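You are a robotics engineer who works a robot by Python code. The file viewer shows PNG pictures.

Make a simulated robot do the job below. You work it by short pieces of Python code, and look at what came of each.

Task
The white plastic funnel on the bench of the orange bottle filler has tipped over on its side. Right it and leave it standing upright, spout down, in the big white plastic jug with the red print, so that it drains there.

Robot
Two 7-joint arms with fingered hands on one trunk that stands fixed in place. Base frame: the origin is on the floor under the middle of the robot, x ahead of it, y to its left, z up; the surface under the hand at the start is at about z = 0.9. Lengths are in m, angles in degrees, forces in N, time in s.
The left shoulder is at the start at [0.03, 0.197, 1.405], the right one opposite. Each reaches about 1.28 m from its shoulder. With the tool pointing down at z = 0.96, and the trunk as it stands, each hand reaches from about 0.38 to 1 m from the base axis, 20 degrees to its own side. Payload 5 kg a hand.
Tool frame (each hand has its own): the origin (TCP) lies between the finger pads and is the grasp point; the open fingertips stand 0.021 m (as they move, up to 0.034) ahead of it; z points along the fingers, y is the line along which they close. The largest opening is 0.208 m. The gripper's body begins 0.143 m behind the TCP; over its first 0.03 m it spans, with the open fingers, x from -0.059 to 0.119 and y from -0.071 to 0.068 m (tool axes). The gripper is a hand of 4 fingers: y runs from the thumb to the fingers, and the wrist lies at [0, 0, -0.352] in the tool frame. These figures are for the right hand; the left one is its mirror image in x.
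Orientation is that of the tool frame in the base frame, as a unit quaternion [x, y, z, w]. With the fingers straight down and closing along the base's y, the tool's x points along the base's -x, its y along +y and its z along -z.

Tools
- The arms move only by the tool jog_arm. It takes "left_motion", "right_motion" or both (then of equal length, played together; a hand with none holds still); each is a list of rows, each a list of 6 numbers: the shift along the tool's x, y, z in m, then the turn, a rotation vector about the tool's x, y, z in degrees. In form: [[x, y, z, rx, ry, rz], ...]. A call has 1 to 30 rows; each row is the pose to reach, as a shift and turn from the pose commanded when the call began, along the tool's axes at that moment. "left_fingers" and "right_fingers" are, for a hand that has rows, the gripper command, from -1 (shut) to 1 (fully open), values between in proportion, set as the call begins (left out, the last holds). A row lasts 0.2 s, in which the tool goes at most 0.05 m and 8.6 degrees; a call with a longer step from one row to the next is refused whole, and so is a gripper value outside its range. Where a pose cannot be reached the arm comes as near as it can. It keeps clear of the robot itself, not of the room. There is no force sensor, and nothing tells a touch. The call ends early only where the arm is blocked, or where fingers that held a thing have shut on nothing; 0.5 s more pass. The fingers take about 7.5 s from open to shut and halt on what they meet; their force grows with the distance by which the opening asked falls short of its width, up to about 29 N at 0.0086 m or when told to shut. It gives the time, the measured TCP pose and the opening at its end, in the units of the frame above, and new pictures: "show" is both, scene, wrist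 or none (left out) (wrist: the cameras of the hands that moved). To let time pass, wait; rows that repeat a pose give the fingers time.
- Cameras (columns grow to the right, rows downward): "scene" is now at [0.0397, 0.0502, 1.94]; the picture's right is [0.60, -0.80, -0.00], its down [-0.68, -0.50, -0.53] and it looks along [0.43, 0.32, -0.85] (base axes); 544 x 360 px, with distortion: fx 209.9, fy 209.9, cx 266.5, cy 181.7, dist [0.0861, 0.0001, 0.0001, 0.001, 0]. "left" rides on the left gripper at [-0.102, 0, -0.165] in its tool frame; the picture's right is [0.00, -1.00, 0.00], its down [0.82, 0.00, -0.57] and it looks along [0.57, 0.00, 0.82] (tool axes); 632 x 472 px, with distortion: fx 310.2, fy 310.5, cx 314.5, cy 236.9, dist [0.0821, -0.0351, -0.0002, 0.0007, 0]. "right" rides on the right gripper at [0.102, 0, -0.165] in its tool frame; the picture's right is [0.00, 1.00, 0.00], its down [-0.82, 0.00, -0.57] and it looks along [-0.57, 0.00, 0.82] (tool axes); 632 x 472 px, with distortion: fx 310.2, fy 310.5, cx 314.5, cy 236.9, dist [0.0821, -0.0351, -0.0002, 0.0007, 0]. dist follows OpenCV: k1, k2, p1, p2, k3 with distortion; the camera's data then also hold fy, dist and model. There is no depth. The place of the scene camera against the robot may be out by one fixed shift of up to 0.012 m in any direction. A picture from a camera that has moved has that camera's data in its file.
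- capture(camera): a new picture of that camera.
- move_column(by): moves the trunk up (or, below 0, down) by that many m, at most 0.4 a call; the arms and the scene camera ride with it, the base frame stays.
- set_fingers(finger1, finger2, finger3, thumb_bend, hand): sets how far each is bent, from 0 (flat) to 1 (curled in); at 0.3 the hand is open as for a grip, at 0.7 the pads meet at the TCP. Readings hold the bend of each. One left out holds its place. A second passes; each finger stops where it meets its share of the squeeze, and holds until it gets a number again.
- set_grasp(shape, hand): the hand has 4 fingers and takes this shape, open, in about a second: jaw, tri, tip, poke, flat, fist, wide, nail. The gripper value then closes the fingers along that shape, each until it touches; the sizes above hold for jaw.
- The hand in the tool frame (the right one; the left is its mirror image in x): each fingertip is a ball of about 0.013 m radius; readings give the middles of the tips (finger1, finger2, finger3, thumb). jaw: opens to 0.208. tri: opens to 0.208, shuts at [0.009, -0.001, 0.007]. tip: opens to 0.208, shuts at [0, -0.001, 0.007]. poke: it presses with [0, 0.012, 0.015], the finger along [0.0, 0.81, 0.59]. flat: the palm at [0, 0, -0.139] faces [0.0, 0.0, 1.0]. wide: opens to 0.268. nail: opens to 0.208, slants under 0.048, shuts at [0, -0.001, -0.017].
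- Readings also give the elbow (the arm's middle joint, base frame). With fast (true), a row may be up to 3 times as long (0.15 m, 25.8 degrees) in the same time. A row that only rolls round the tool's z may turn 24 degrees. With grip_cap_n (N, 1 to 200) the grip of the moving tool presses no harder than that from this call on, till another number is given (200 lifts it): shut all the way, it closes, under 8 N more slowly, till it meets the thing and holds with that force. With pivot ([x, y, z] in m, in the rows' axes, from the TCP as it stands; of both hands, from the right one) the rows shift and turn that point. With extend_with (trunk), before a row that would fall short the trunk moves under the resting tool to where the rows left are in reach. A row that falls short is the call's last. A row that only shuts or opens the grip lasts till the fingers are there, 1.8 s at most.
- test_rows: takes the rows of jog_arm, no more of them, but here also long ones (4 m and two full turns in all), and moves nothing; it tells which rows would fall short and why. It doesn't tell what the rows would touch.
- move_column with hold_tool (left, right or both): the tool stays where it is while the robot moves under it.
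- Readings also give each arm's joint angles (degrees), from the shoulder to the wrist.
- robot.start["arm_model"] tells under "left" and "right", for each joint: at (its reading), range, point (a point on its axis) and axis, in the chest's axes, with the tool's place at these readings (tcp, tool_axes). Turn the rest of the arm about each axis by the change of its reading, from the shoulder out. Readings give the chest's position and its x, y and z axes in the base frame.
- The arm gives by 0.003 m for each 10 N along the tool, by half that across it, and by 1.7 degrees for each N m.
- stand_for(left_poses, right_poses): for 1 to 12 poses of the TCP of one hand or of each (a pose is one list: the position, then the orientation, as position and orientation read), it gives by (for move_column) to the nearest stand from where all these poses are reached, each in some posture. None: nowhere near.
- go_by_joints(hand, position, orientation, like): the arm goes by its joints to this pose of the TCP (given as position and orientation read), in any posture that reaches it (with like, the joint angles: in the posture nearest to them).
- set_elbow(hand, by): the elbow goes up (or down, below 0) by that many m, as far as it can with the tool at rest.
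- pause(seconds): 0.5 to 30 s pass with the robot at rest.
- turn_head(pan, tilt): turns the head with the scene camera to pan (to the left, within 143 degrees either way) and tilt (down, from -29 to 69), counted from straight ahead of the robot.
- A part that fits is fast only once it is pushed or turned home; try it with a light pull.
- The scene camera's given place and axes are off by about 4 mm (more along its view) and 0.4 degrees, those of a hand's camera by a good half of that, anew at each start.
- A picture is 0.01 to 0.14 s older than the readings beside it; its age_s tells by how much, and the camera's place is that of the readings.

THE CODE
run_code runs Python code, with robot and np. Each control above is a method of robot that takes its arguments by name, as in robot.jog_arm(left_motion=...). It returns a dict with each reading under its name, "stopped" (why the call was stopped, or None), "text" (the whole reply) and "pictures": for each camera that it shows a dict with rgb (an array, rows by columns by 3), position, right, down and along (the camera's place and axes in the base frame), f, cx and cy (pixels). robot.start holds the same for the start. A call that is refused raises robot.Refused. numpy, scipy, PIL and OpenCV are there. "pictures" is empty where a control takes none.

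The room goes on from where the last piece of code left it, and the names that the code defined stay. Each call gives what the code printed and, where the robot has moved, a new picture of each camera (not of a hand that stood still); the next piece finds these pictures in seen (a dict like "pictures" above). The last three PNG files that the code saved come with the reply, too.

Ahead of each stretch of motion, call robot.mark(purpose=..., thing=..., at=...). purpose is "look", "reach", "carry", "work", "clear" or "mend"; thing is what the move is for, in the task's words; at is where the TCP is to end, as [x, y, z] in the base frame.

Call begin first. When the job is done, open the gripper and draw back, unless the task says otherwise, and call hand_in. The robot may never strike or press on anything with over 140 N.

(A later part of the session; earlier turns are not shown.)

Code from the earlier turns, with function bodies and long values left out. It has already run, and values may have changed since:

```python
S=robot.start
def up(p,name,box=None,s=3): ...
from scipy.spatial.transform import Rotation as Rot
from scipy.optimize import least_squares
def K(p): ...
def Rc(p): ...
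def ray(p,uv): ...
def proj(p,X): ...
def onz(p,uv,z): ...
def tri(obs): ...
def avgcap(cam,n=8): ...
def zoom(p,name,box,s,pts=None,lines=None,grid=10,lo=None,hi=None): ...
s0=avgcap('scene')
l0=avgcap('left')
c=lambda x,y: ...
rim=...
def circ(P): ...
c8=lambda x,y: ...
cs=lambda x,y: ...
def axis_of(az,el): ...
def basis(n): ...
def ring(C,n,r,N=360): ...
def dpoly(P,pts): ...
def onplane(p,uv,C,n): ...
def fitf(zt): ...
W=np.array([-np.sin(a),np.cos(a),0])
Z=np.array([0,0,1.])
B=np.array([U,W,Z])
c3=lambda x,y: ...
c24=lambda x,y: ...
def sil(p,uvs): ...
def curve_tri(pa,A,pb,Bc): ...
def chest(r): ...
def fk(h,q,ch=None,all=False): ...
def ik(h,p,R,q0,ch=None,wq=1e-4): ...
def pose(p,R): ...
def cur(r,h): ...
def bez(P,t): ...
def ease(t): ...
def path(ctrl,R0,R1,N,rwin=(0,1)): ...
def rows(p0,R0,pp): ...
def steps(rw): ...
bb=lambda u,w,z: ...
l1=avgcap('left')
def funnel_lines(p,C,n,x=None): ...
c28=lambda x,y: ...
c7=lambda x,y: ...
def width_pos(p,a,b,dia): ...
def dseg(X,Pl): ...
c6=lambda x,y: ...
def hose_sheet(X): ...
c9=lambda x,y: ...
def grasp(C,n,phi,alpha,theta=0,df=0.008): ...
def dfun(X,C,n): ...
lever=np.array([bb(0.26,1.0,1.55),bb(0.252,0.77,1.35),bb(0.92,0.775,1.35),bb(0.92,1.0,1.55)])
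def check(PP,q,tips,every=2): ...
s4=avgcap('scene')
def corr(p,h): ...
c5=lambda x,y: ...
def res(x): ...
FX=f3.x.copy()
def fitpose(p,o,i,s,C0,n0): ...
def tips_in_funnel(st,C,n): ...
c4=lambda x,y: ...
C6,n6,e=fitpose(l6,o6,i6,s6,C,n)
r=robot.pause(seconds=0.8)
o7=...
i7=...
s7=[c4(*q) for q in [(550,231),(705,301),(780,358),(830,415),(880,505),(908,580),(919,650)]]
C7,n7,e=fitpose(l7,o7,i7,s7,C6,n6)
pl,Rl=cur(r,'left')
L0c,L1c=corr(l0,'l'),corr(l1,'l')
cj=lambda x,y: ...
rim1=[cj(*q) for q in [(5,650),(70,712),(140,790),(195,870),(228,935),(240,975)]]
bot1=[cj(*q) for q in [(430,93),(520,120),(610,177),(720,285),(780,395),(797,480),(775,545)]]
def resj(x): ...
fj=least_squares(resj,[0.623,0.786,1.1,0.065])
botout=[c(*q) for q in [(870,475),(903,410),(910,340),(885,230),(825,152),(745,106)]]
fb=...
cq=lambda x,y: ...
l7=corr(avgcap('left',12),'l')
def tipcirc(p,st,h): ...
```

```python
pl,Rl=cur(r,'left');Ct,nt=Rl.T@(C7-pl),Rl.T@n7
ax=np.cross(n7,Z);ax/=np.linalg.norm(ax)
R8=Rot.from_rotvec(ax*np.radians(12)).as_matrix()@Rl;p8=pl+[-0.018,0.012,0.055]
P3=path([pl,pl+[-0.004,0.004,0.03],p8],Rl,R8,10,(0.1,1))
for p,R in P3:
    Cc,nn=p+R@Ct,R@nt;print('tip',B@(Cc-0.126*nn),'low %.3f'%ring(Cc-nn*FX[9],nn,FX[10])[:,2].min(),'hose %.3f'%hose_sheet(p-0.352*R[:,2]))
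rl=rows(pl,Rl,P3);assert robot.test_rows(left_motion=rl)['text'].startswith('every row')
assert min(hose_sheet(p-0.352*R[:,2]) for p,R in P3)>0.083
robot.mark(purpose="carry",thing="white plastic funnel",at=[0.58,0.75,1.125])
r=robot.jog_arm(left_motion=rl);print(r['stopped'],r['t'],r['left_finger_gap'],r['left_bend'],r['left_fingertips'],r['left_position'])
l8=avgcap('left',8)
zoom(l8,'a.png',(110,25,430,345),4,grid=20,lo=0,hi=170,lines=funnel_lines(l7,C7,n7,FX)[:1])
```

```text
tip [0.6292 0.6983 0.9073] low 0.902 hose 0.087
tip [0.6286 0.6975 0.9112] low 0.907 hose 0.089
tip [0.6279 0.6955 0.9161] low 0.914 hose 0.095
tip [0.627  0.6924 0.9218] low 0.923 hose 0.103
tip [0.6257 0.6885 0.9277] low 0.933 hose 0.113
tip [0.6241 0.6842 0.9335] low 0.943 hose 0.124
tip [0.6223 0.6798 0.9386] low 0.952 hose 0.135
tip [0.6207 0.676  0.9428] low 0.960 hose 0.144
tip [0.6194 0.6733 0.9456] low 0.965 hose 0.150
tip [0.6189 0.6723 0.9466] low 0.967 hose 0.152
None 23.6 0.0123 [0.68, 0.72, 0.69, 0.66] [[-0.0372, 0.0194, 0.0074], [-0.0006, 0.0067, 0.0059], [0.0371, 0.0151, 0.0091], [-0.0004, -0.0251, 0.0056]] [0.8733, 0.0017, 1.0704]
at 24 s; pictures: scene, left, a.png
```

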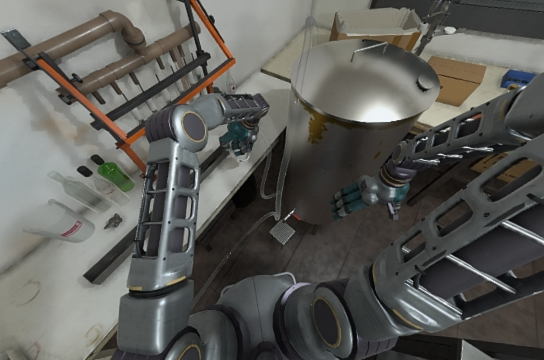

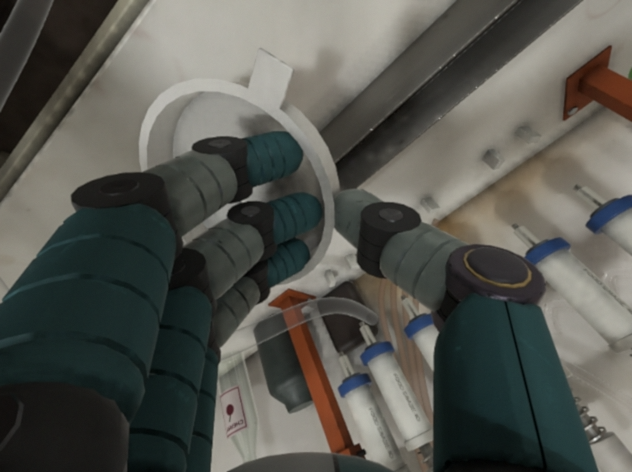

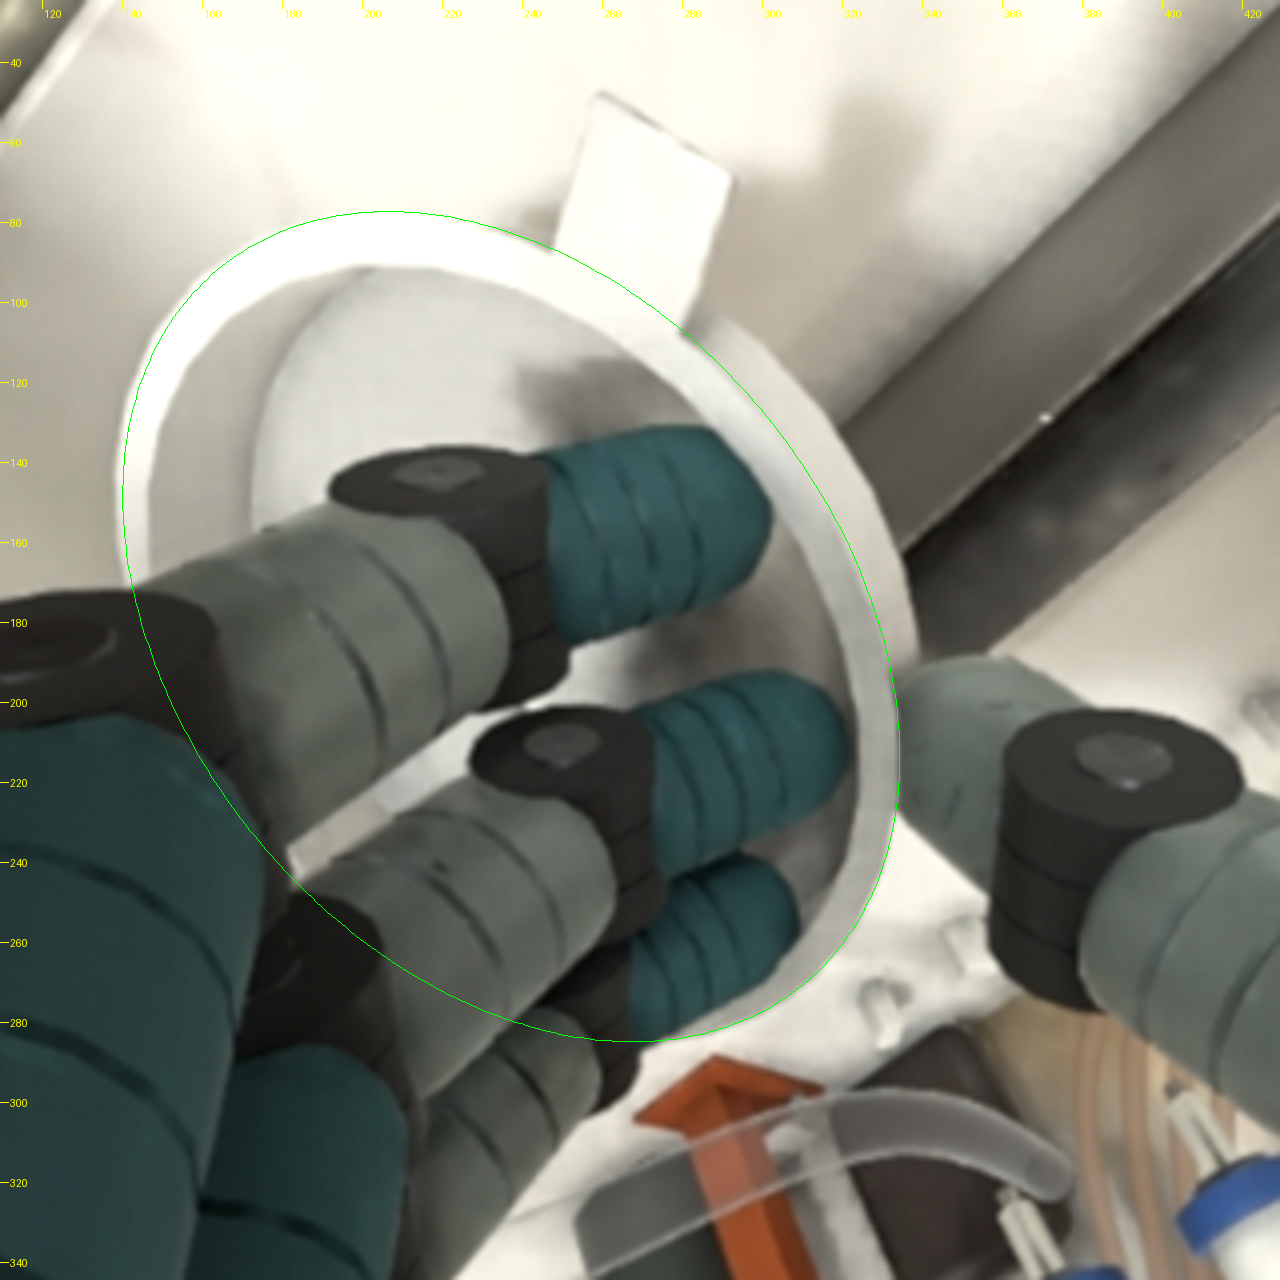

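```python
# camera in the tool frame, set by the fingertips
TC=dict(l8);TC.update(position=np.array([-0.102,0,-0.165]),right=np.array([0,-1.,0]),down=np.array([0.82,0,-0.572]),along=np.array([0.572,0,0.82]))
obs=[([-0.037,0.0472,0.0083],(229.5,153)),([0,0.0472,0.0083],(237.7,210.5)),([0.037,0.0472,0.0083],(244.5,255.3)),([-0.037,0.0194,0.0083],(278,153.7)),([0,0.0097,0.0072],(296.5,211.3)),([0.037,0.0151,0.0085],(291,255))]
fc=least_squares(lambda x:np.concatenate([proj(dict(TC,position=TC['position']+x),X)-uv for X,uv in obs]+[x*300]),np.zeros(3));print(fc.x,fc.fun.std())
TC['position']=TC['position']+fc.x
o8=[c4(*q) for q in [(115,540),(115,460),(130,385),(158,322),(200,272),(255,235),(683,333),(882,650),(898,740),(898,810),(878,885),(838,955),(775,1013),(705,1038)]]
i8=[c4(*q) for q in [(149,550),(151,460),(178,375),(225,312),(295,275),(380,263),(470,273),(560,304),(665,375),(760,475),(820,575),(848,670),(860,760),(849,850),(808,935)]]
s8=[c4(*q) for q in [(720,310),(780,358),(835,420),(882,505),(910,580),(920,650)]]
Ct,nt,e=fitpose(TC,o8,i8,s8,Ct,nt);print(Ct,nt,e)
pl,Rl=cur(r,'left');tips_in_funnel(r,pl+Rl@Ct,Rl@nt)
def upright(az,nt):
    t=np.array([0,-1.,0]);t=t-(t@nt)*nt;t/=np.linalg.norm(t)
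    a=np.array([np.cos(np.radians(az)),np.sin(np.radians(az)),0])
    return np.array([a,np.cross(Z,a),Z]).T@np.array([t,np.cross(nt,t),nt])
J=np.array([0.622,0.787,1.099]);Rj=upright(218,nt)
C0=pl+Rl@Ct;C1=J+[0,0,0.150]
PC=path([C0,bb(0.42,0.56,1.17),bb(-0.15,0.48,1.24),bb(-0.13,0.78,1.29),C1],Rl,Rj,30,(0,0.8))
P4=[(c_-R@Ct,R) for c_,R in PC];rl=rows(pl,Rl,P4);print(steps(rl))
def onw(p,uv,w):
    d=ray(p,uv);return p['position']+d*(w-W@p['position'])/(W@d)
wh=np.array([onw(s0,uv,1.0) for uv in [(290,24),(240,31),(207,31),(128,62),(100,58)]]);print((B@wh.T).T)
bott=[np.array([[0.74,0.7165,0.9],[0.74,0.7165,1.2]]),np.array([[0.753,0.625,0.9],[0.753,0.625,1.2]])]
q=r['left_joint angles']
for i,(p,R) in enumerate(P4):
    q,e=ik('left',p,R,q);A=fk('left',q,all=True)[2];Cc,nn=p+R@Ct,R@nt
    cam=p+R@[-0.11,0,-0.165];w=p-0.352*R[:,2];palm=p-0.18*R[:,2];kn=p+R@[0,0.08,-0.1];mw=p-0.27*R[:,2]
    if i%2: print(i,'C',(B@Cc).round(2),'tipz %.3f'%(Cc-0.128*nn)[2],'hose %.2f %.2f'%(hose_sheet(w),hose_sheet(cam)),'lever %.3f'%min(dseg(X,lever) for X in (cam,w,palm,kn,mw)),'wallhose %.2f'%min(dseg(X,wh) for X in (cam,w,palm,kn,mw)),'bottle %.3f'%min(dseg(X,b_) for X in (Cc-0.025*nn,cam) for b_ in bott),A[3].round(2),q.round(0))
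print(robot.test_rows(left_motion=rl)['text'])
```

```text
[ 0.0018 -0.0017 -0.0004] 0.47202983239587426
[-0.0029  0.053   0.0159] [-0.0395  0.3502 -0.9358] 0.46827080807484267
r 0.0487 depth 0.0024
r 0.0469 depth 0.0069
r 0.0549 depth 0.0085
r 0.0768 depth 0.0178
(np.float64(0.05037021181524467), np.float64(7.824124338169375))
[[ 0.2293  1.      1.5513]
 [ 0.0357  1.      1.5419]
 [-0.0866  1.      1.5479]
 [-0.4126  1.      1.4547]
 [-0.4992  1.      1.4713]]
1 C [0.65 0.59 1.04] tipz 0.954 hose 0.16 0.19 lever 0.270 wallhose 0.69 bottle 0.653 [0.47 0.12 1.59] [-17.  67.  10.  68. -63.  66. -26.]
3 C [0.61 0.58 1.06] tipz 0.969 hose 0.17 0.18 lever 0.269 wallhose 0.67 bottle 0.627 [0.45 0.14 1.63] [-17.  61.   9.  77. -62.  64. -17.]
5 C [0.55 0.58 1.08] tipz 0.987 hose 0.19 0.18 lever 0.270 wallhose 0.63 bottle 0.587 [0.42 0.17 1.68] [-16.  53.   7.  89. -62.  60.  -4.]
7 C [0.48 0.57 1.11] tipz 1.008 hose 0.21 0.19 lever 0.276 wallhose 0.60 bottle 0.540 [0.38 0.21 1.74] [-16.  44.   5. 103. -61.  55.  11.]
9 C [0.39 0.57 1.14] tipz 1.028 hose 0.24 0.20 lever 0.266 wallhose 0.57 bottle 0.490 [0.32 0.25 1.79] [-15.  33.   3. 117. -62.  49.  27.]
11 C [0.29 0.57 1.16] tipz 1.048 hose 0.27 0.22 lever 0.246 wallhose 0.55 bottle 0.443 [0.24 0.3  1.83] [-14.  21.  -0. 130. -63.  44.  41.]
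13 C [0.19 0.57 1.19] tipz 1.069 hose 0.32 0.27 lever 0.225 wallhose 0.51 bottle 0.404 [0.14 0.34 1.85] [-10.   8.  -4. 140. -64.  40.  49.]
15 C [0.09 0.6  1.21] tipz 1.090 hose 0.38 0.34 lever 0.242 wallhose 0.47 bottle 0.372 [0.03 0.37 1.85] [ -5.  -5. -10. 146. -62.  36.  49.]
17 C [-0.01  0.65  1.24] tipz 1.110 hose 0.46 0.43 lever 0.289 wallhose 0.41 bottle 0.344 [-0.04  0.37  1.85] [  0. -14. -20. 144. -56.  34.  39.]
19 C [-0.07  0.72  1.25] tipz 1.126 hose 0.55 0.53 lever 0.318 wallhose 0.34 bottle 0.309 [-0.04  0.38  1.84] [  1. -13. -31. 136. -46.  31.  28.]
21 C [-0.11  0.81  1.26] tipz 1.134 hose 0.64 0.62 lever 0.300 wallhose 0.26 bottle 0.263 [0.02 0.39 1.85] [ -1.  -6. -40. 124. -30.  29.  15.]
23 C [-0.11  0.88  1.26] tipz 1.134 hose 0.71 0.70 lever 0.290 wallhose 0.20 bottle 0.205 [0.1  0.39 1.84] [  4.   4. -41. 113. -11.  29.  -1.]
25 C [-0.11  0.94  1.26] tipz 1.129 hose 0.76 0.75 lever 0.283 wallhose 0.17 bottle 0.165 [0.16 0.4  1.82] [ 10.  12. -38. 104.  -1.  32. -10.]
27 C [-0.11  0.98  1.25] tipz 1.123 hose 0.79 0.78 lever 0.281 wallhose 0.17 bottle 0.145 [0.19 0.41 1.8 ] [ 14.  17. -35.  98.   3.  34. -13.]
29 C [-0.11  1.    1.25] tipz 1.121 hose 0.81 0.79 lever 0.280 wallhose 0.15 bottle 0.140 [0.2  0.42 1.8 ] [ 15.  18. -35.  96.   5.  35. -14.]
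every row is in reach
left fingertips at the last pose, as now bent (base frame): [[0.613, 0.738, 1.243], [0.581, 0.76, 1.239], [0.565, 0.795, 1.237], [0.557, 0.741, 1.229]]
at 24 s; pictures: scene
```

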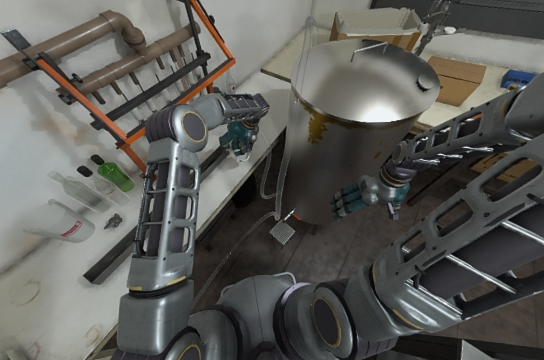

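```python
PC=path([C0,bb(0.42,0.62,1.18),bb(-0.10,0.62,1.24),bb(-0.13,0.82,1.29),C1],Rl,Rj,30,(0,0.85))
P4=[(c_-R@Ct,R) for c_,R in PC];rl=rows(pl,Rl,P4);print(steps(rl))
q=r['left_joint angles'];m=[]
for i,(p,R) in enumerate(P4):
    q,e=ik('left',p,R,q);A=fk('left',q,all=True)[2];Cc,nn=p+R@Ct,R@nt
    cam=p+R@[-0.11,0,-0.165];w=p-0.352*R[:,2];palm=p-0.18*R[:,2];kn=p+R@[0,0.08,-0.1];mw=p-0.27*R[:,2]
    m.append([hose_sheet(w),min(dseg(X,lever) for X in (cam,w,palm,kn,mw)),min(dseg(X,wh) for X in (cam,w,palm,kn,mw)),min(dseg(X,b_) for X in (Cc-0.025*nn,cam) for b_ in bott),A[3][0],-q[3]])
    if i<8: print(B@(Cc-0.128*nn))
m=np.array(m).min(0);print(m)
t=robot.test_rows(left_motion=rl)['text']
assert t.startswith('every row') and m[0]>0.13 and m[1]>0.14 and m[3]>0.13
robot.mark(purpose="carry",thing="white plastic funnel",at=[float(v) for v in J+[0,0,0.028]-Rj@Ct])
r=robot.jog_arm(left_motion=rl);print(r['stopped'],r['t'],r['left_finger_gap'],r['left_fingertips'],r['left_position'],r['left_joint angles'])
pl,Rl=cur(r,'left');print('C',pl+Rl@Ct,'n',Rl@nt)
l9=avgcap('left',8);s9=avgcap('scene')
def world(p,st):
    P,R=cur(st,'left');q=dict(p);q.update(position=P+R@TC['position'],right=R@TC['right'],down=R@TC['down'],along=R@TC['along']);return q
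L9=world(l9,r)
zoom(l9,'a.png',(0,0,632,472),2.4,grid=50,lines=funnel_lines(TC,Ct,nt,FX)[:1]+[proj(L9,ring(J,Z,0.065)),proj(L9,ring(J-[0,0,0.198],Z,0.054))])
zoom(s9,'b.png',(0,130,140,260),8,lo=40,hi=200)
```

```text
(np.float64(0.046893151566306385), np.float64(7.374345904177828))
[0.6124 0.6727 0.9497]
[0.6031 0.6726 0.954 ]
[0.5881 0.6723 0.9605]
[0.5676 0.6717 0.9688]
[0.5422 0.6707 0.9782]
[0.5123 0.6694 0.9883]
[0.4785 0.6676 0.9988]
[0.4414 0.6657 1.0093]
[   0.1546    0.1502    0.1527    0.1395    0.0205 -136.0396]
None 30.6 0.0127 [[-0.038, 0.0182, 0.0085], [-0.0006, 0.0067, 0.0059], [0.0371, 0.0151, 0.0091], [-0.0004, -0.0251, 0.0056]] [0.5738, 0.7548, 1.2416] [22.2, 16.5, -25.9, 96.5, -0.7, 34.0, -9.9]
C [0.6194 0.7861 1.2454] n [-0.0039  0.004   1.    ]
at 31 s; pictures: scene, left, a.png, b.png
```

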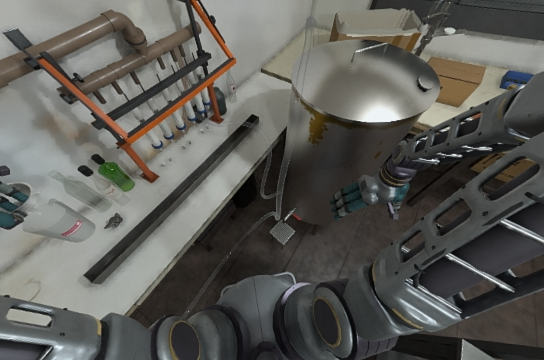

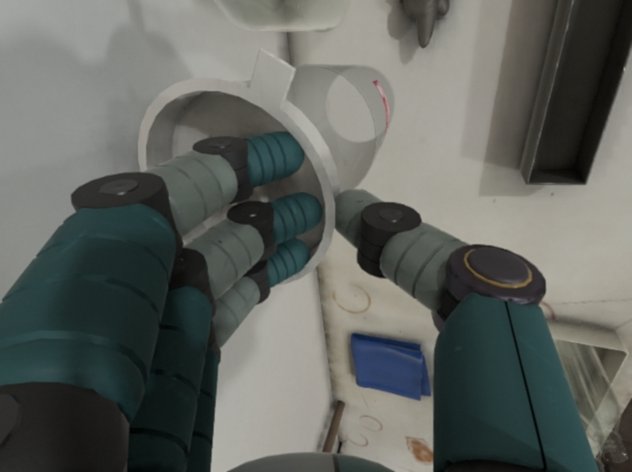

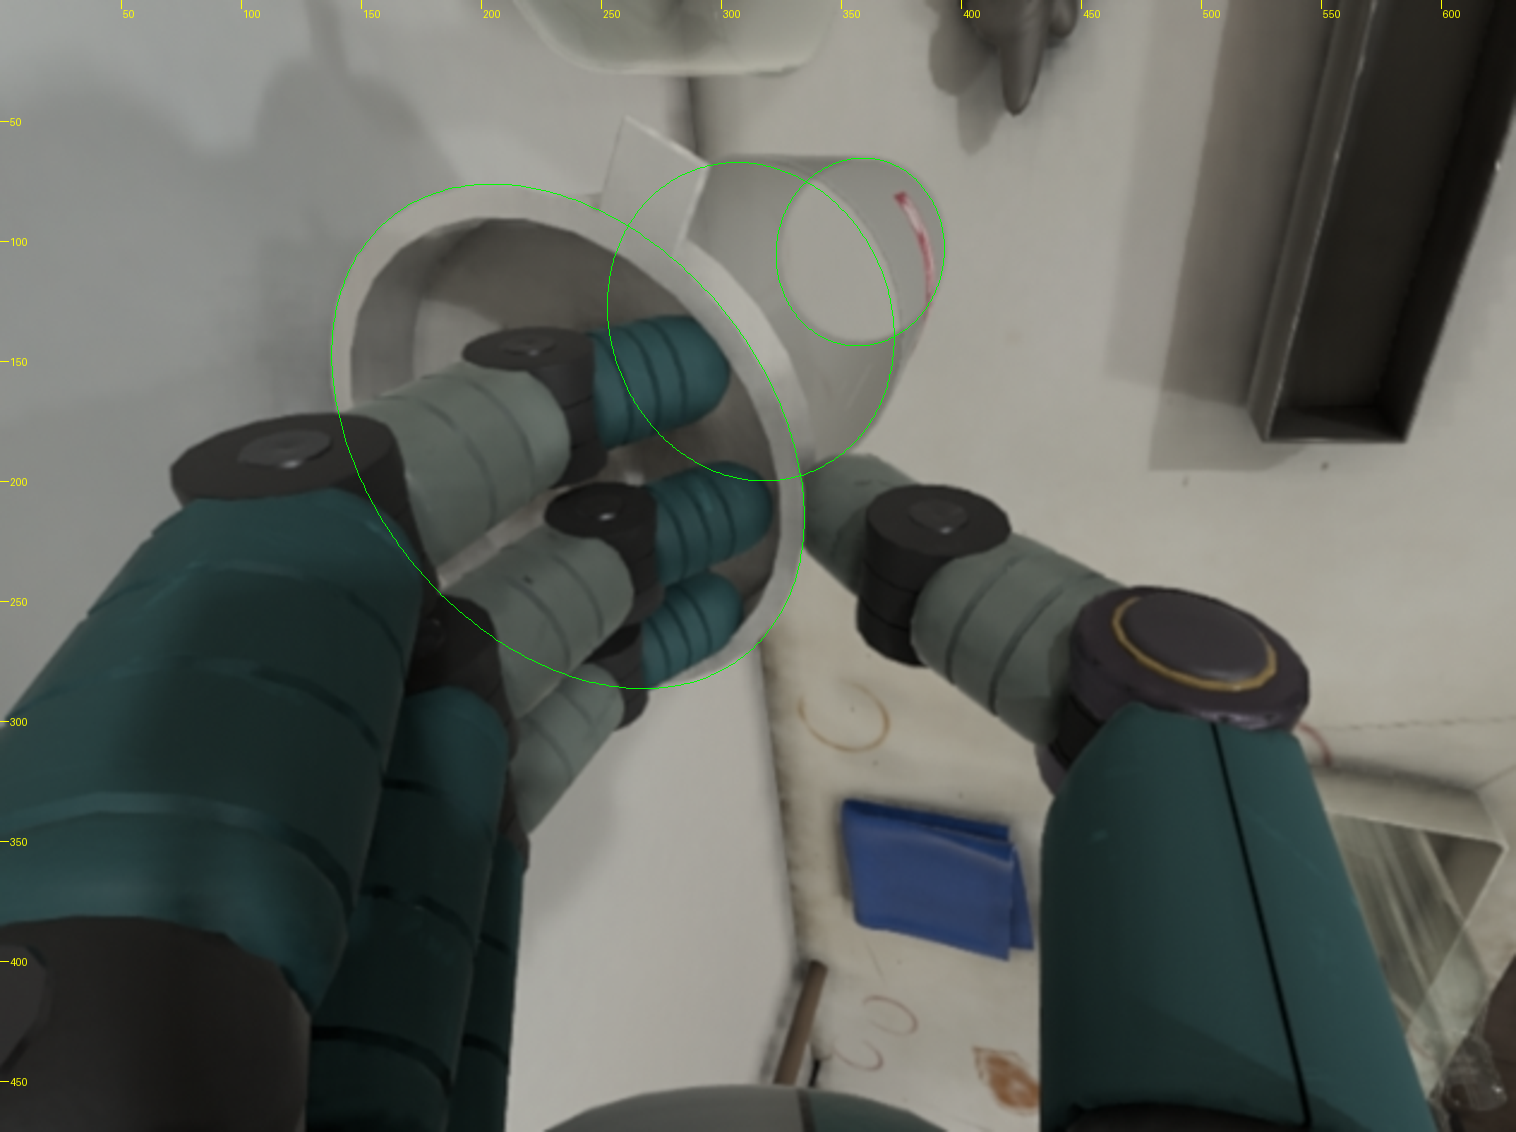

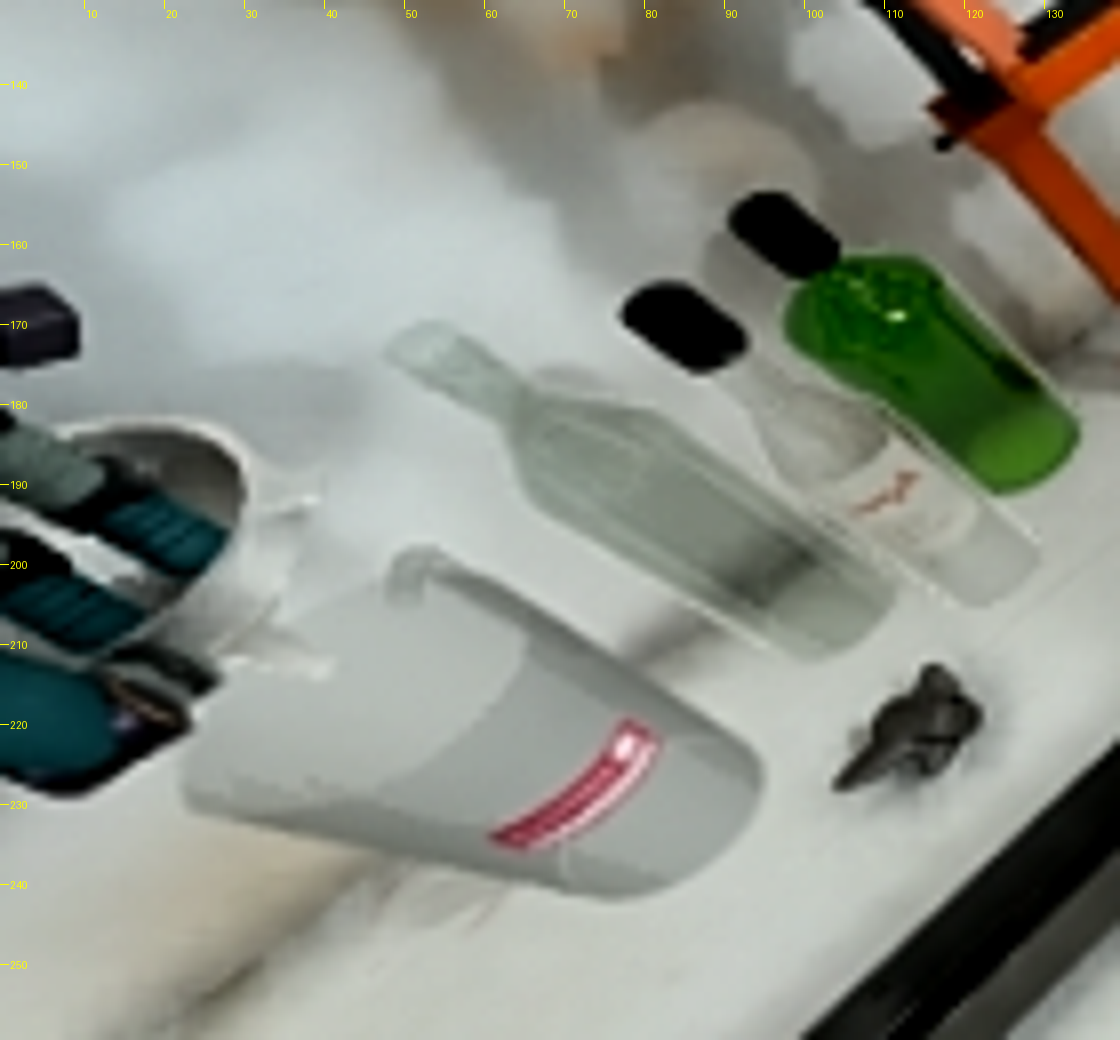

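```python
zoom(l9,'a.png',(270,50,410,210),7,grid=10,lo=110,hi=175)
print(Rl.T@(l9['position']-pl),TC['position'])
```

```text
[-0.1013  0.0014 -0.1645] [-0.1002 -0.0017 -0.1654]
at 31 s; pictures: a.png
```

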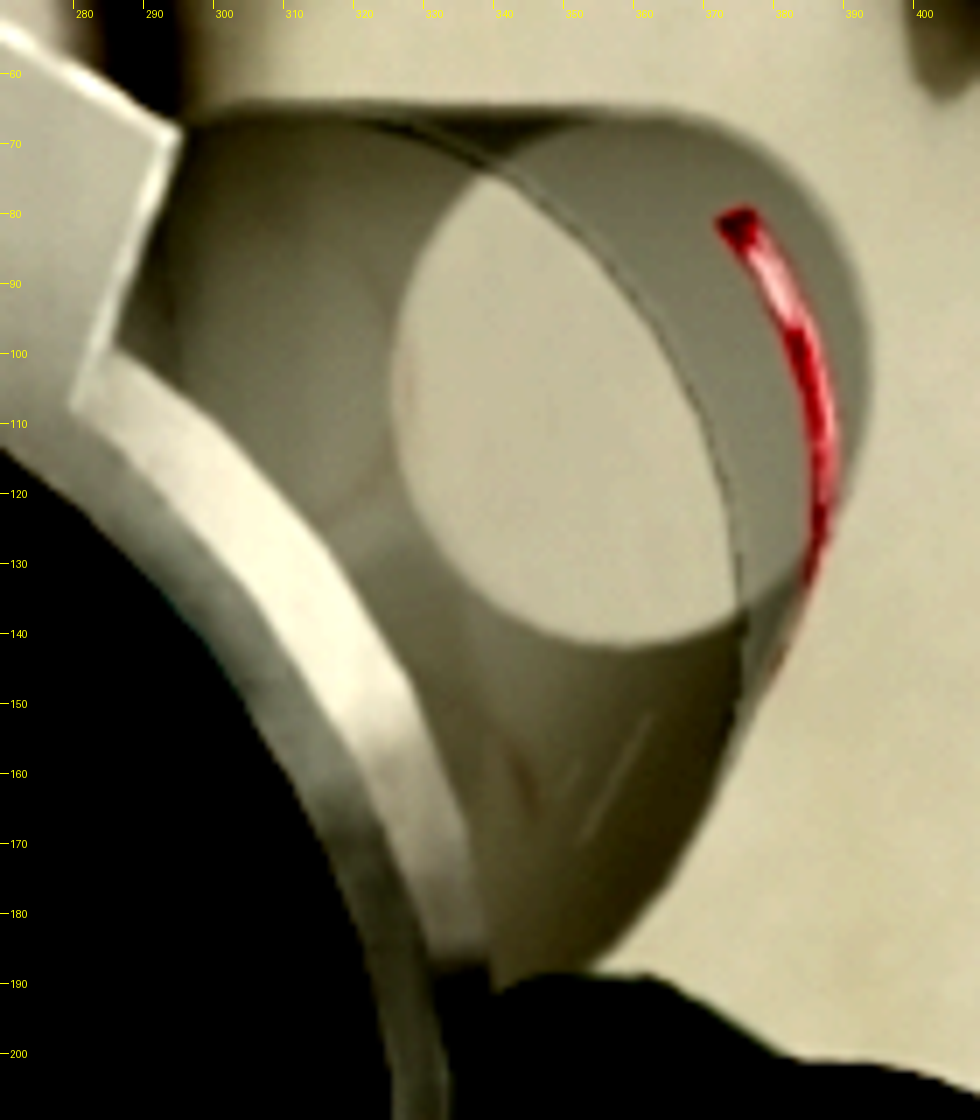

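```python
ck=lambda x,y:(270+x/7-.5,50+y/7-.5)
rim9=[ck(*q) for q in [(200,120),(260,106),(330,106),(410,125),(500,170),(580,240),(650,325),(700,420),(732,520),(744,630),(735,725),(705,810),(665,880),(605,950)]]
L0w=world(l0,S)
for a_,b_ in ((L0w,L9),(l0,l9)):
    fj=least_squares(lambda x:np.r_[dpoly(proj(a_,ring(x[:3],Z,x[3])),rim),0.5*dpoly(proj(l1,ring(x[:3],Z,x[3])),rim1),dpoly(proj(b_,ring(x[:3],Z,x[3])),rim9)],[0.623,0.786,1.1,0.065]);print('rim',fj.x,fj.fun.std())
for z in (1.095,1.1,1.105):print(z,circ(onz(L9,rim9,z)))
print('bottom',circ(onz(L9,[ck(*q) for q in [(490,175),(415,280),(390,390),(420,530),(500,612),(620,648),(740,607),(590,120)]],0.903)))
```

```text
rim [0.6208 0.7837 1.1006 0.0651] 0.484310942139127
rim [0.6231 0.7847 1.1004 0.0645] 0.9000686565659819
1.095 (array([0.6214, 0.7859]), np.float64(0.06618635021353735), np.float64(0.00033776331817107834))
1.1 (array([0.6207, 0.7835]), np.float64(0.06510196097829349), np.float64(0.0003322294444176106))
1.105 (array([0.6201, 0.7812]), np.float64(0.06401757174303774), np.float64(0.0003266955706641427))
bottom (array([0.6211, 0.7851]), np.float64(0.05162566383822706), np.float64(0.0005662068292781417))
at 31 s; pictures: none, as the robot has not moved
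```

```python
J=np.array([0.621,0.784,1.100]);Ct2=Ct+0.01*(Ct-TC['position'])
pl,Rl=cur(r,'left');pe=J+[0,0,0.0305]-Rj@Ct2
P5=path([pl,pe+[0,0,0.06],pe],Rl,Rj,14,(0,0.6));rl=rows(pl,Rl,P5)
assert robot.test_rows(left_motion=rl)['text'].startswith('every row')
robot.mark(purpose="carry",thing="white plastic funnel",at=[float(v) for v in pe])
r=robot.jog_arm(left_motion=rl);print(r['stopped'],r['t'],r['left_finger_gap'],r['left_fingertips'],r['left_position'])
pl,Rl=cur(r,'left');print('C',pl+Rl@Ct2,'n',Rl@nt)
l10=avgcap('left',8);s10=avgcap('scene');L10=world(l10,r)
zoom(l10,'a.png',(110,25,450,345),4,grid=20,lo=40,hi=200,lines=funnel_lines(TC,Ct,nt,FX)[:1]+[proj(L10,ring(J,Z,0.066)),proj(L10,ring(J-[0,0,0.199],Z,0.054))])
zoom(s10,'b.png',(0,150,140,260),9,lo=40,hi=200)
zoom(l10,'c.png',(200,40,440,280),5,grid=20,lo=80,hi=190)
```

```text
None 33.7 0.0128 [[-0.0364, 0.0181, 0.0071], [-0.0006, 0.0067, 0.0059], [0.0371, 0.0151, 0.0091], [-0.0004, -0.0251, 0.0056]] [0.5747, 0.7512, 1.1285]
C [0.6207 0.7839 1.131 ] n [-0.0035 -0.005   1.    ]
at 34 s; pictures: scene, left, a.png, b.png, c.png
```

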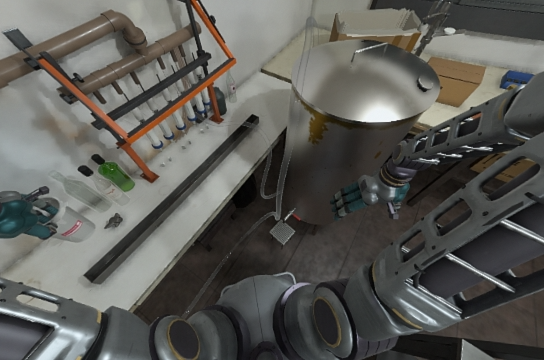

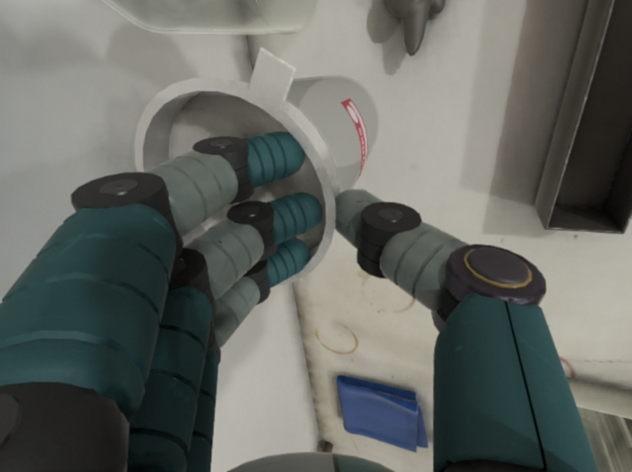

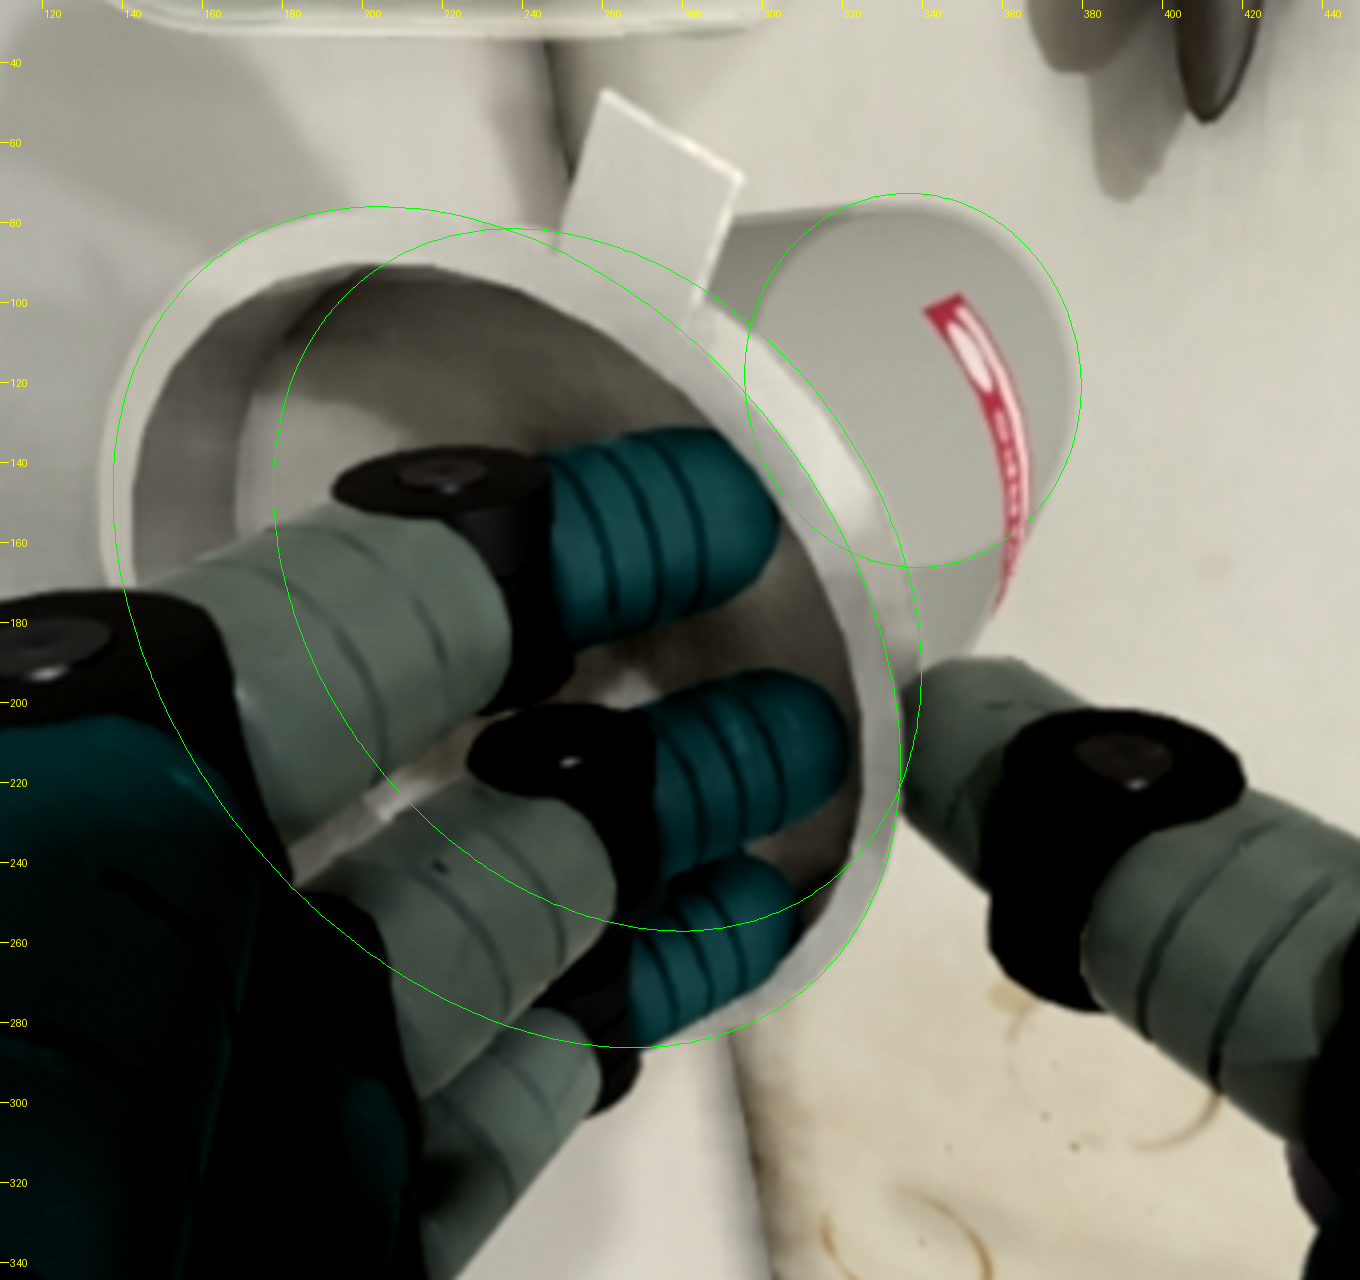

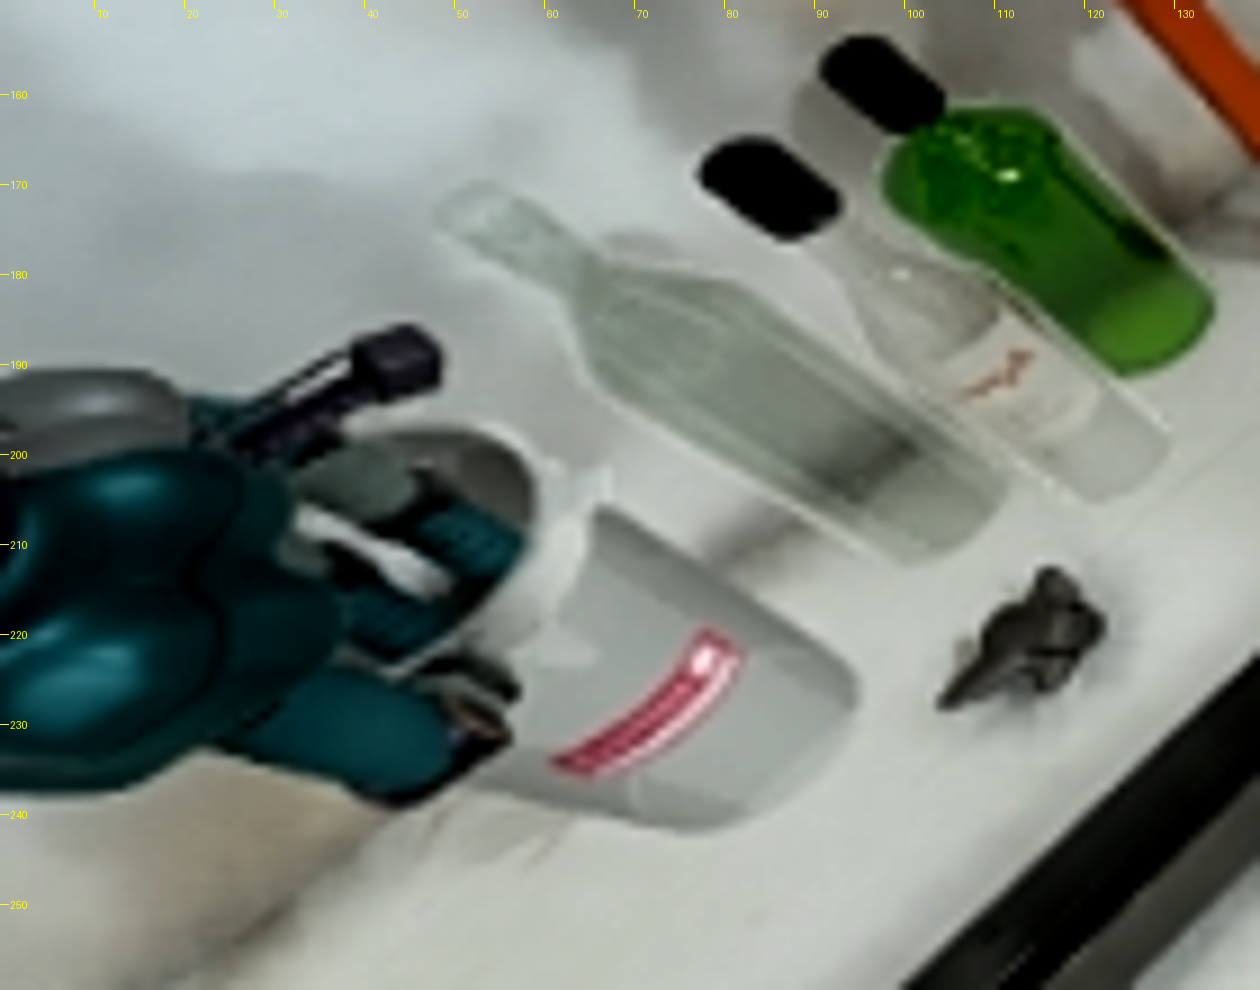

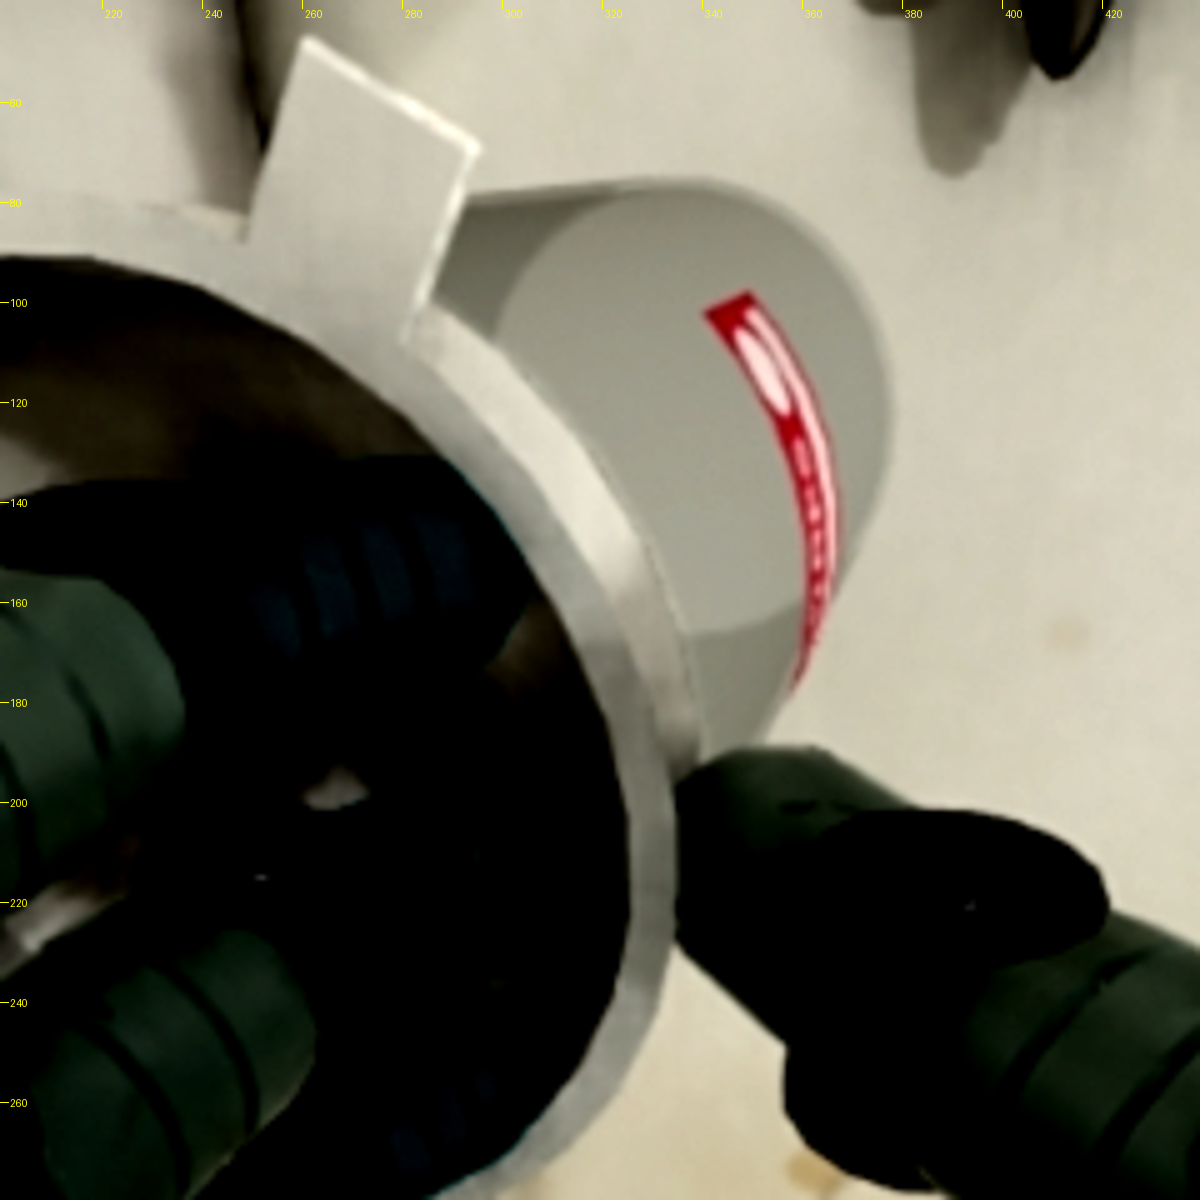

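```python
pclear=pl+[-0.085,-0.085,0.11]
robot.mark(purpose="clear",thing="white plastic funnel",at=[float(v) for v in pclear])
r=robot.jog_arm(left_motion=[[0,0,0,0,0,0]]*6,left_fingers=-0.35);print(r['stopped'],r['t'],r['left_finger_gap'],r['left_fingertips'],r['left_position'])
l11=avgcap('left',8);L11=world(l11,r)
tips_in_funnel(r,J+[0,0,0.03],Z)
zoom(l11,'a.png',(110,25,450,345),4,grid=20,lo=40,hi=200,lines=[proj(L11,ring(J+[0,0,0.03],Z,0.0718))])
```

```text
None 36.3 0.068 [[-0.0372, 0.0465, 0.0078], [0.0004, 0.0462, 0.0079], [0.0366, 0.0453, 0.008], [-0.0003, -0.0504, 0.0059]] [0.5745, 0.7512, 1.128]
r 0.0363 depth -0.0086
r 0.0112 depth -0.0070
r 0.0407 depth -0.0052
r 0.1019 depth 0.0254
at 36 s; pictures: scene, left, a.png
```

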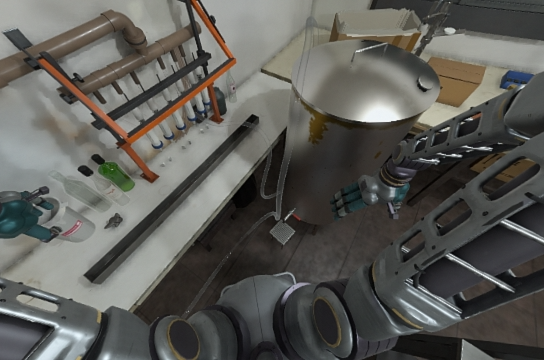

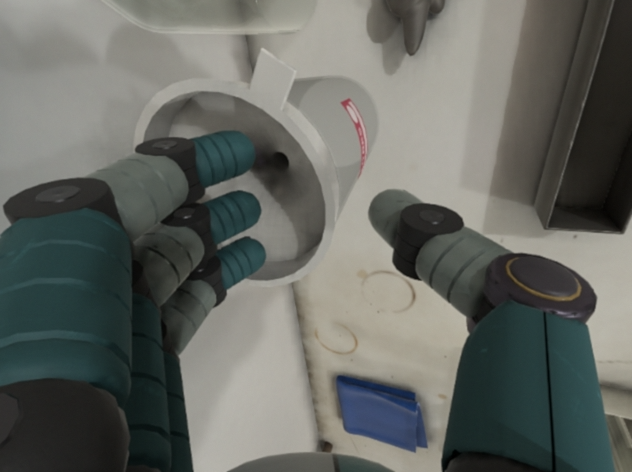

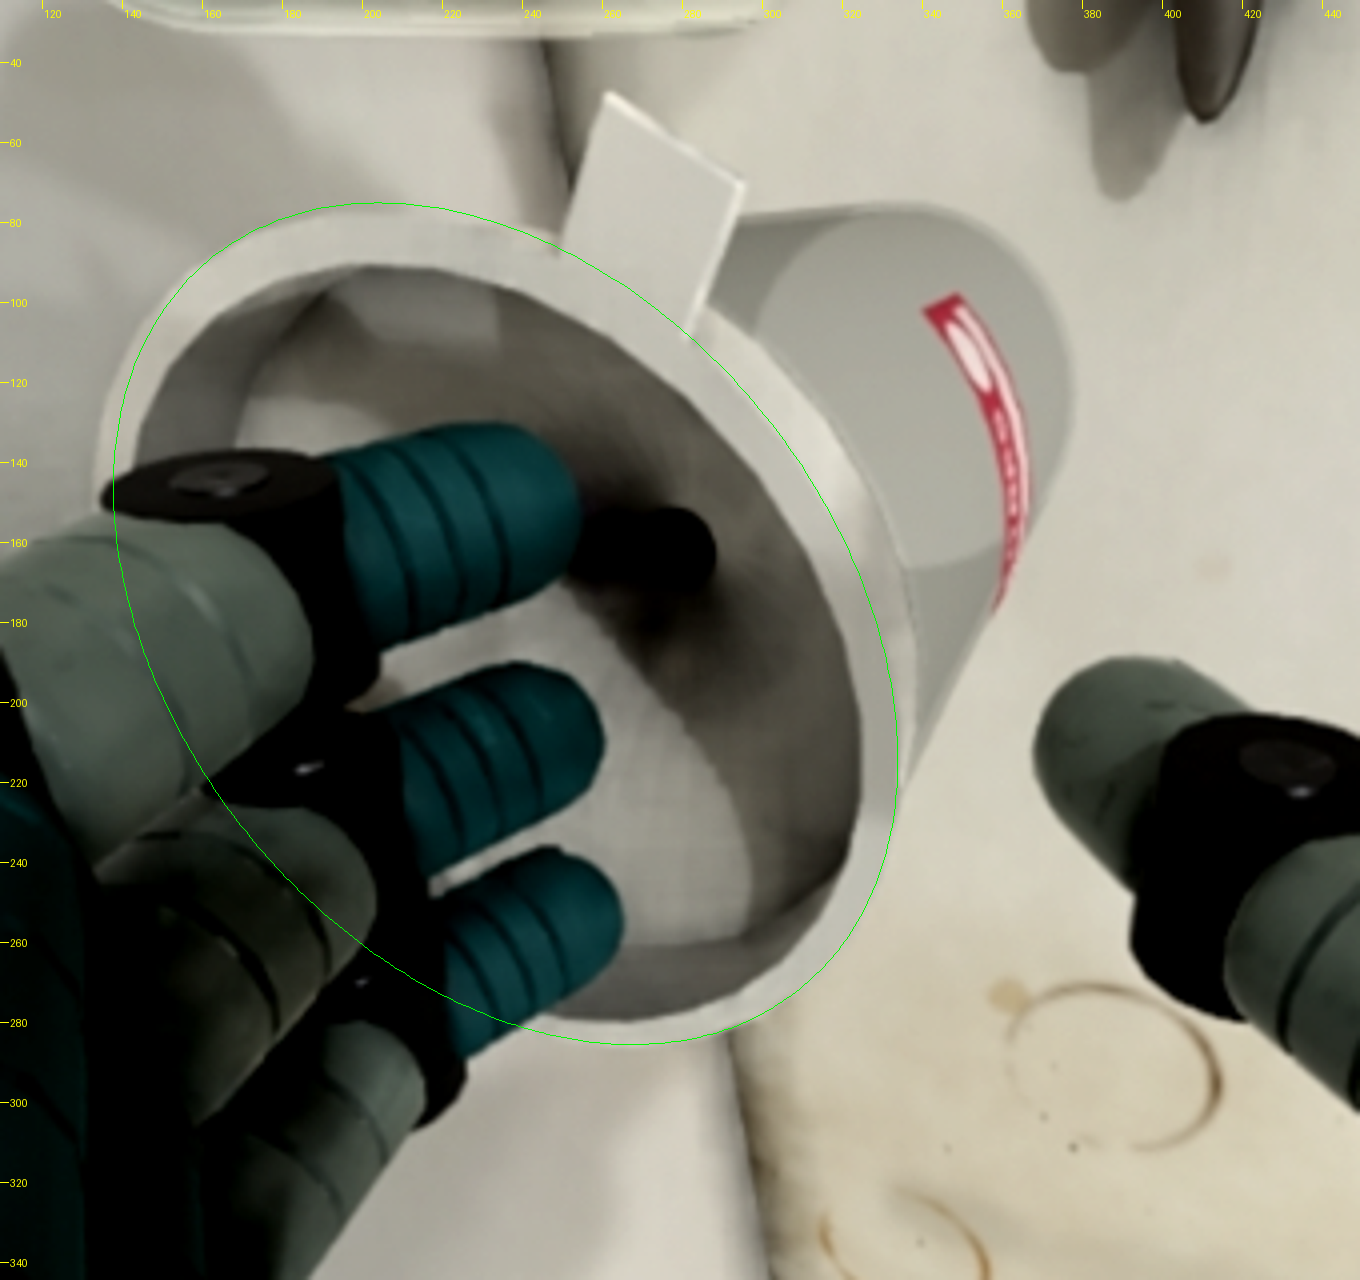

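```python
o11=[c4(*q) for q in [(94,490),(100,430),(122,362),(160,300),(690,340),(878,640),(898,740),(900,810),(880,885),(840,958),(780,1010),(700,1040)]]
i11=[c4(*q) for q in [(136,440),(163,372),(212,315),(280,278),(370,263),(460,272),(550,300),(655,367),(755,468),(820,572),(850,660),(862,760),(850,850),(812,935),(750,990),(680,1017),(600,1021)]]
Cf,nf,e=fitpose(L11,o11,i11,None,J+[0,0,0.03],Z);tilt=np.degrees(np.arccos(nf[2]));print(Cf,nf,e,'tilt',tilt,'neck px',proj(L11,Cf-0.0826*nf))
if tilt<5:
    pl,Rl=cur(r,'left');pclear=bb(-0.22,0.76,1.21)
    P6=path([pl,pl+[-0.01,-0.01,0.085],pclear],Rl,Rl,14);rl=rows(pl,Rl,P6)
    print([round(min(dfun(p+R@np.array(t),Cf,nf) for t in r['left_fingertips'])-0.013,3) for p,R in P6])
    assert robot.test_rows(left_motion=rl)['text'].startswith('every row')
    robot.mark(purpose="clear",thing="white plastic funnel",at=[float(v) for v in pclear])
    r=robot.jog_arm(left_motion=rl,left_fingers=0.3);print(r['stopped'],r['t'],r['left_finger_gap'],r['left_position'])
    s12=avgcap('scene')
    zoom(s12,'a.png',(0,150,140,260),9,lo=70,hi=200)
    zoom(s12,'b.png',(0,0,544,360),3,grid=0)
```

```text
[0.6199 0.782  1.1341] [-0.0292 -0.0151  0.9995] 0.6111260230693858 tilt 1.8851179007362793 neck px [281.569  160.6164]
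[np.float64(0.011), np.float64(0.014), np.float64(0.021), np.float64(0.032), np.float64(0.044), np.float64(0.057), np.float64(0.068), np.float64(0.081), np.float64(0.096), np.float64(0.111), np.float64(0.125), np.float64(0.137), np.float64(0.144), np.float64(0.147)]
None 39.7 0.1312 [0.3769, 0.6968, 1.2125]
at 40 s; pictures: scene, left, a.png, b.png
```

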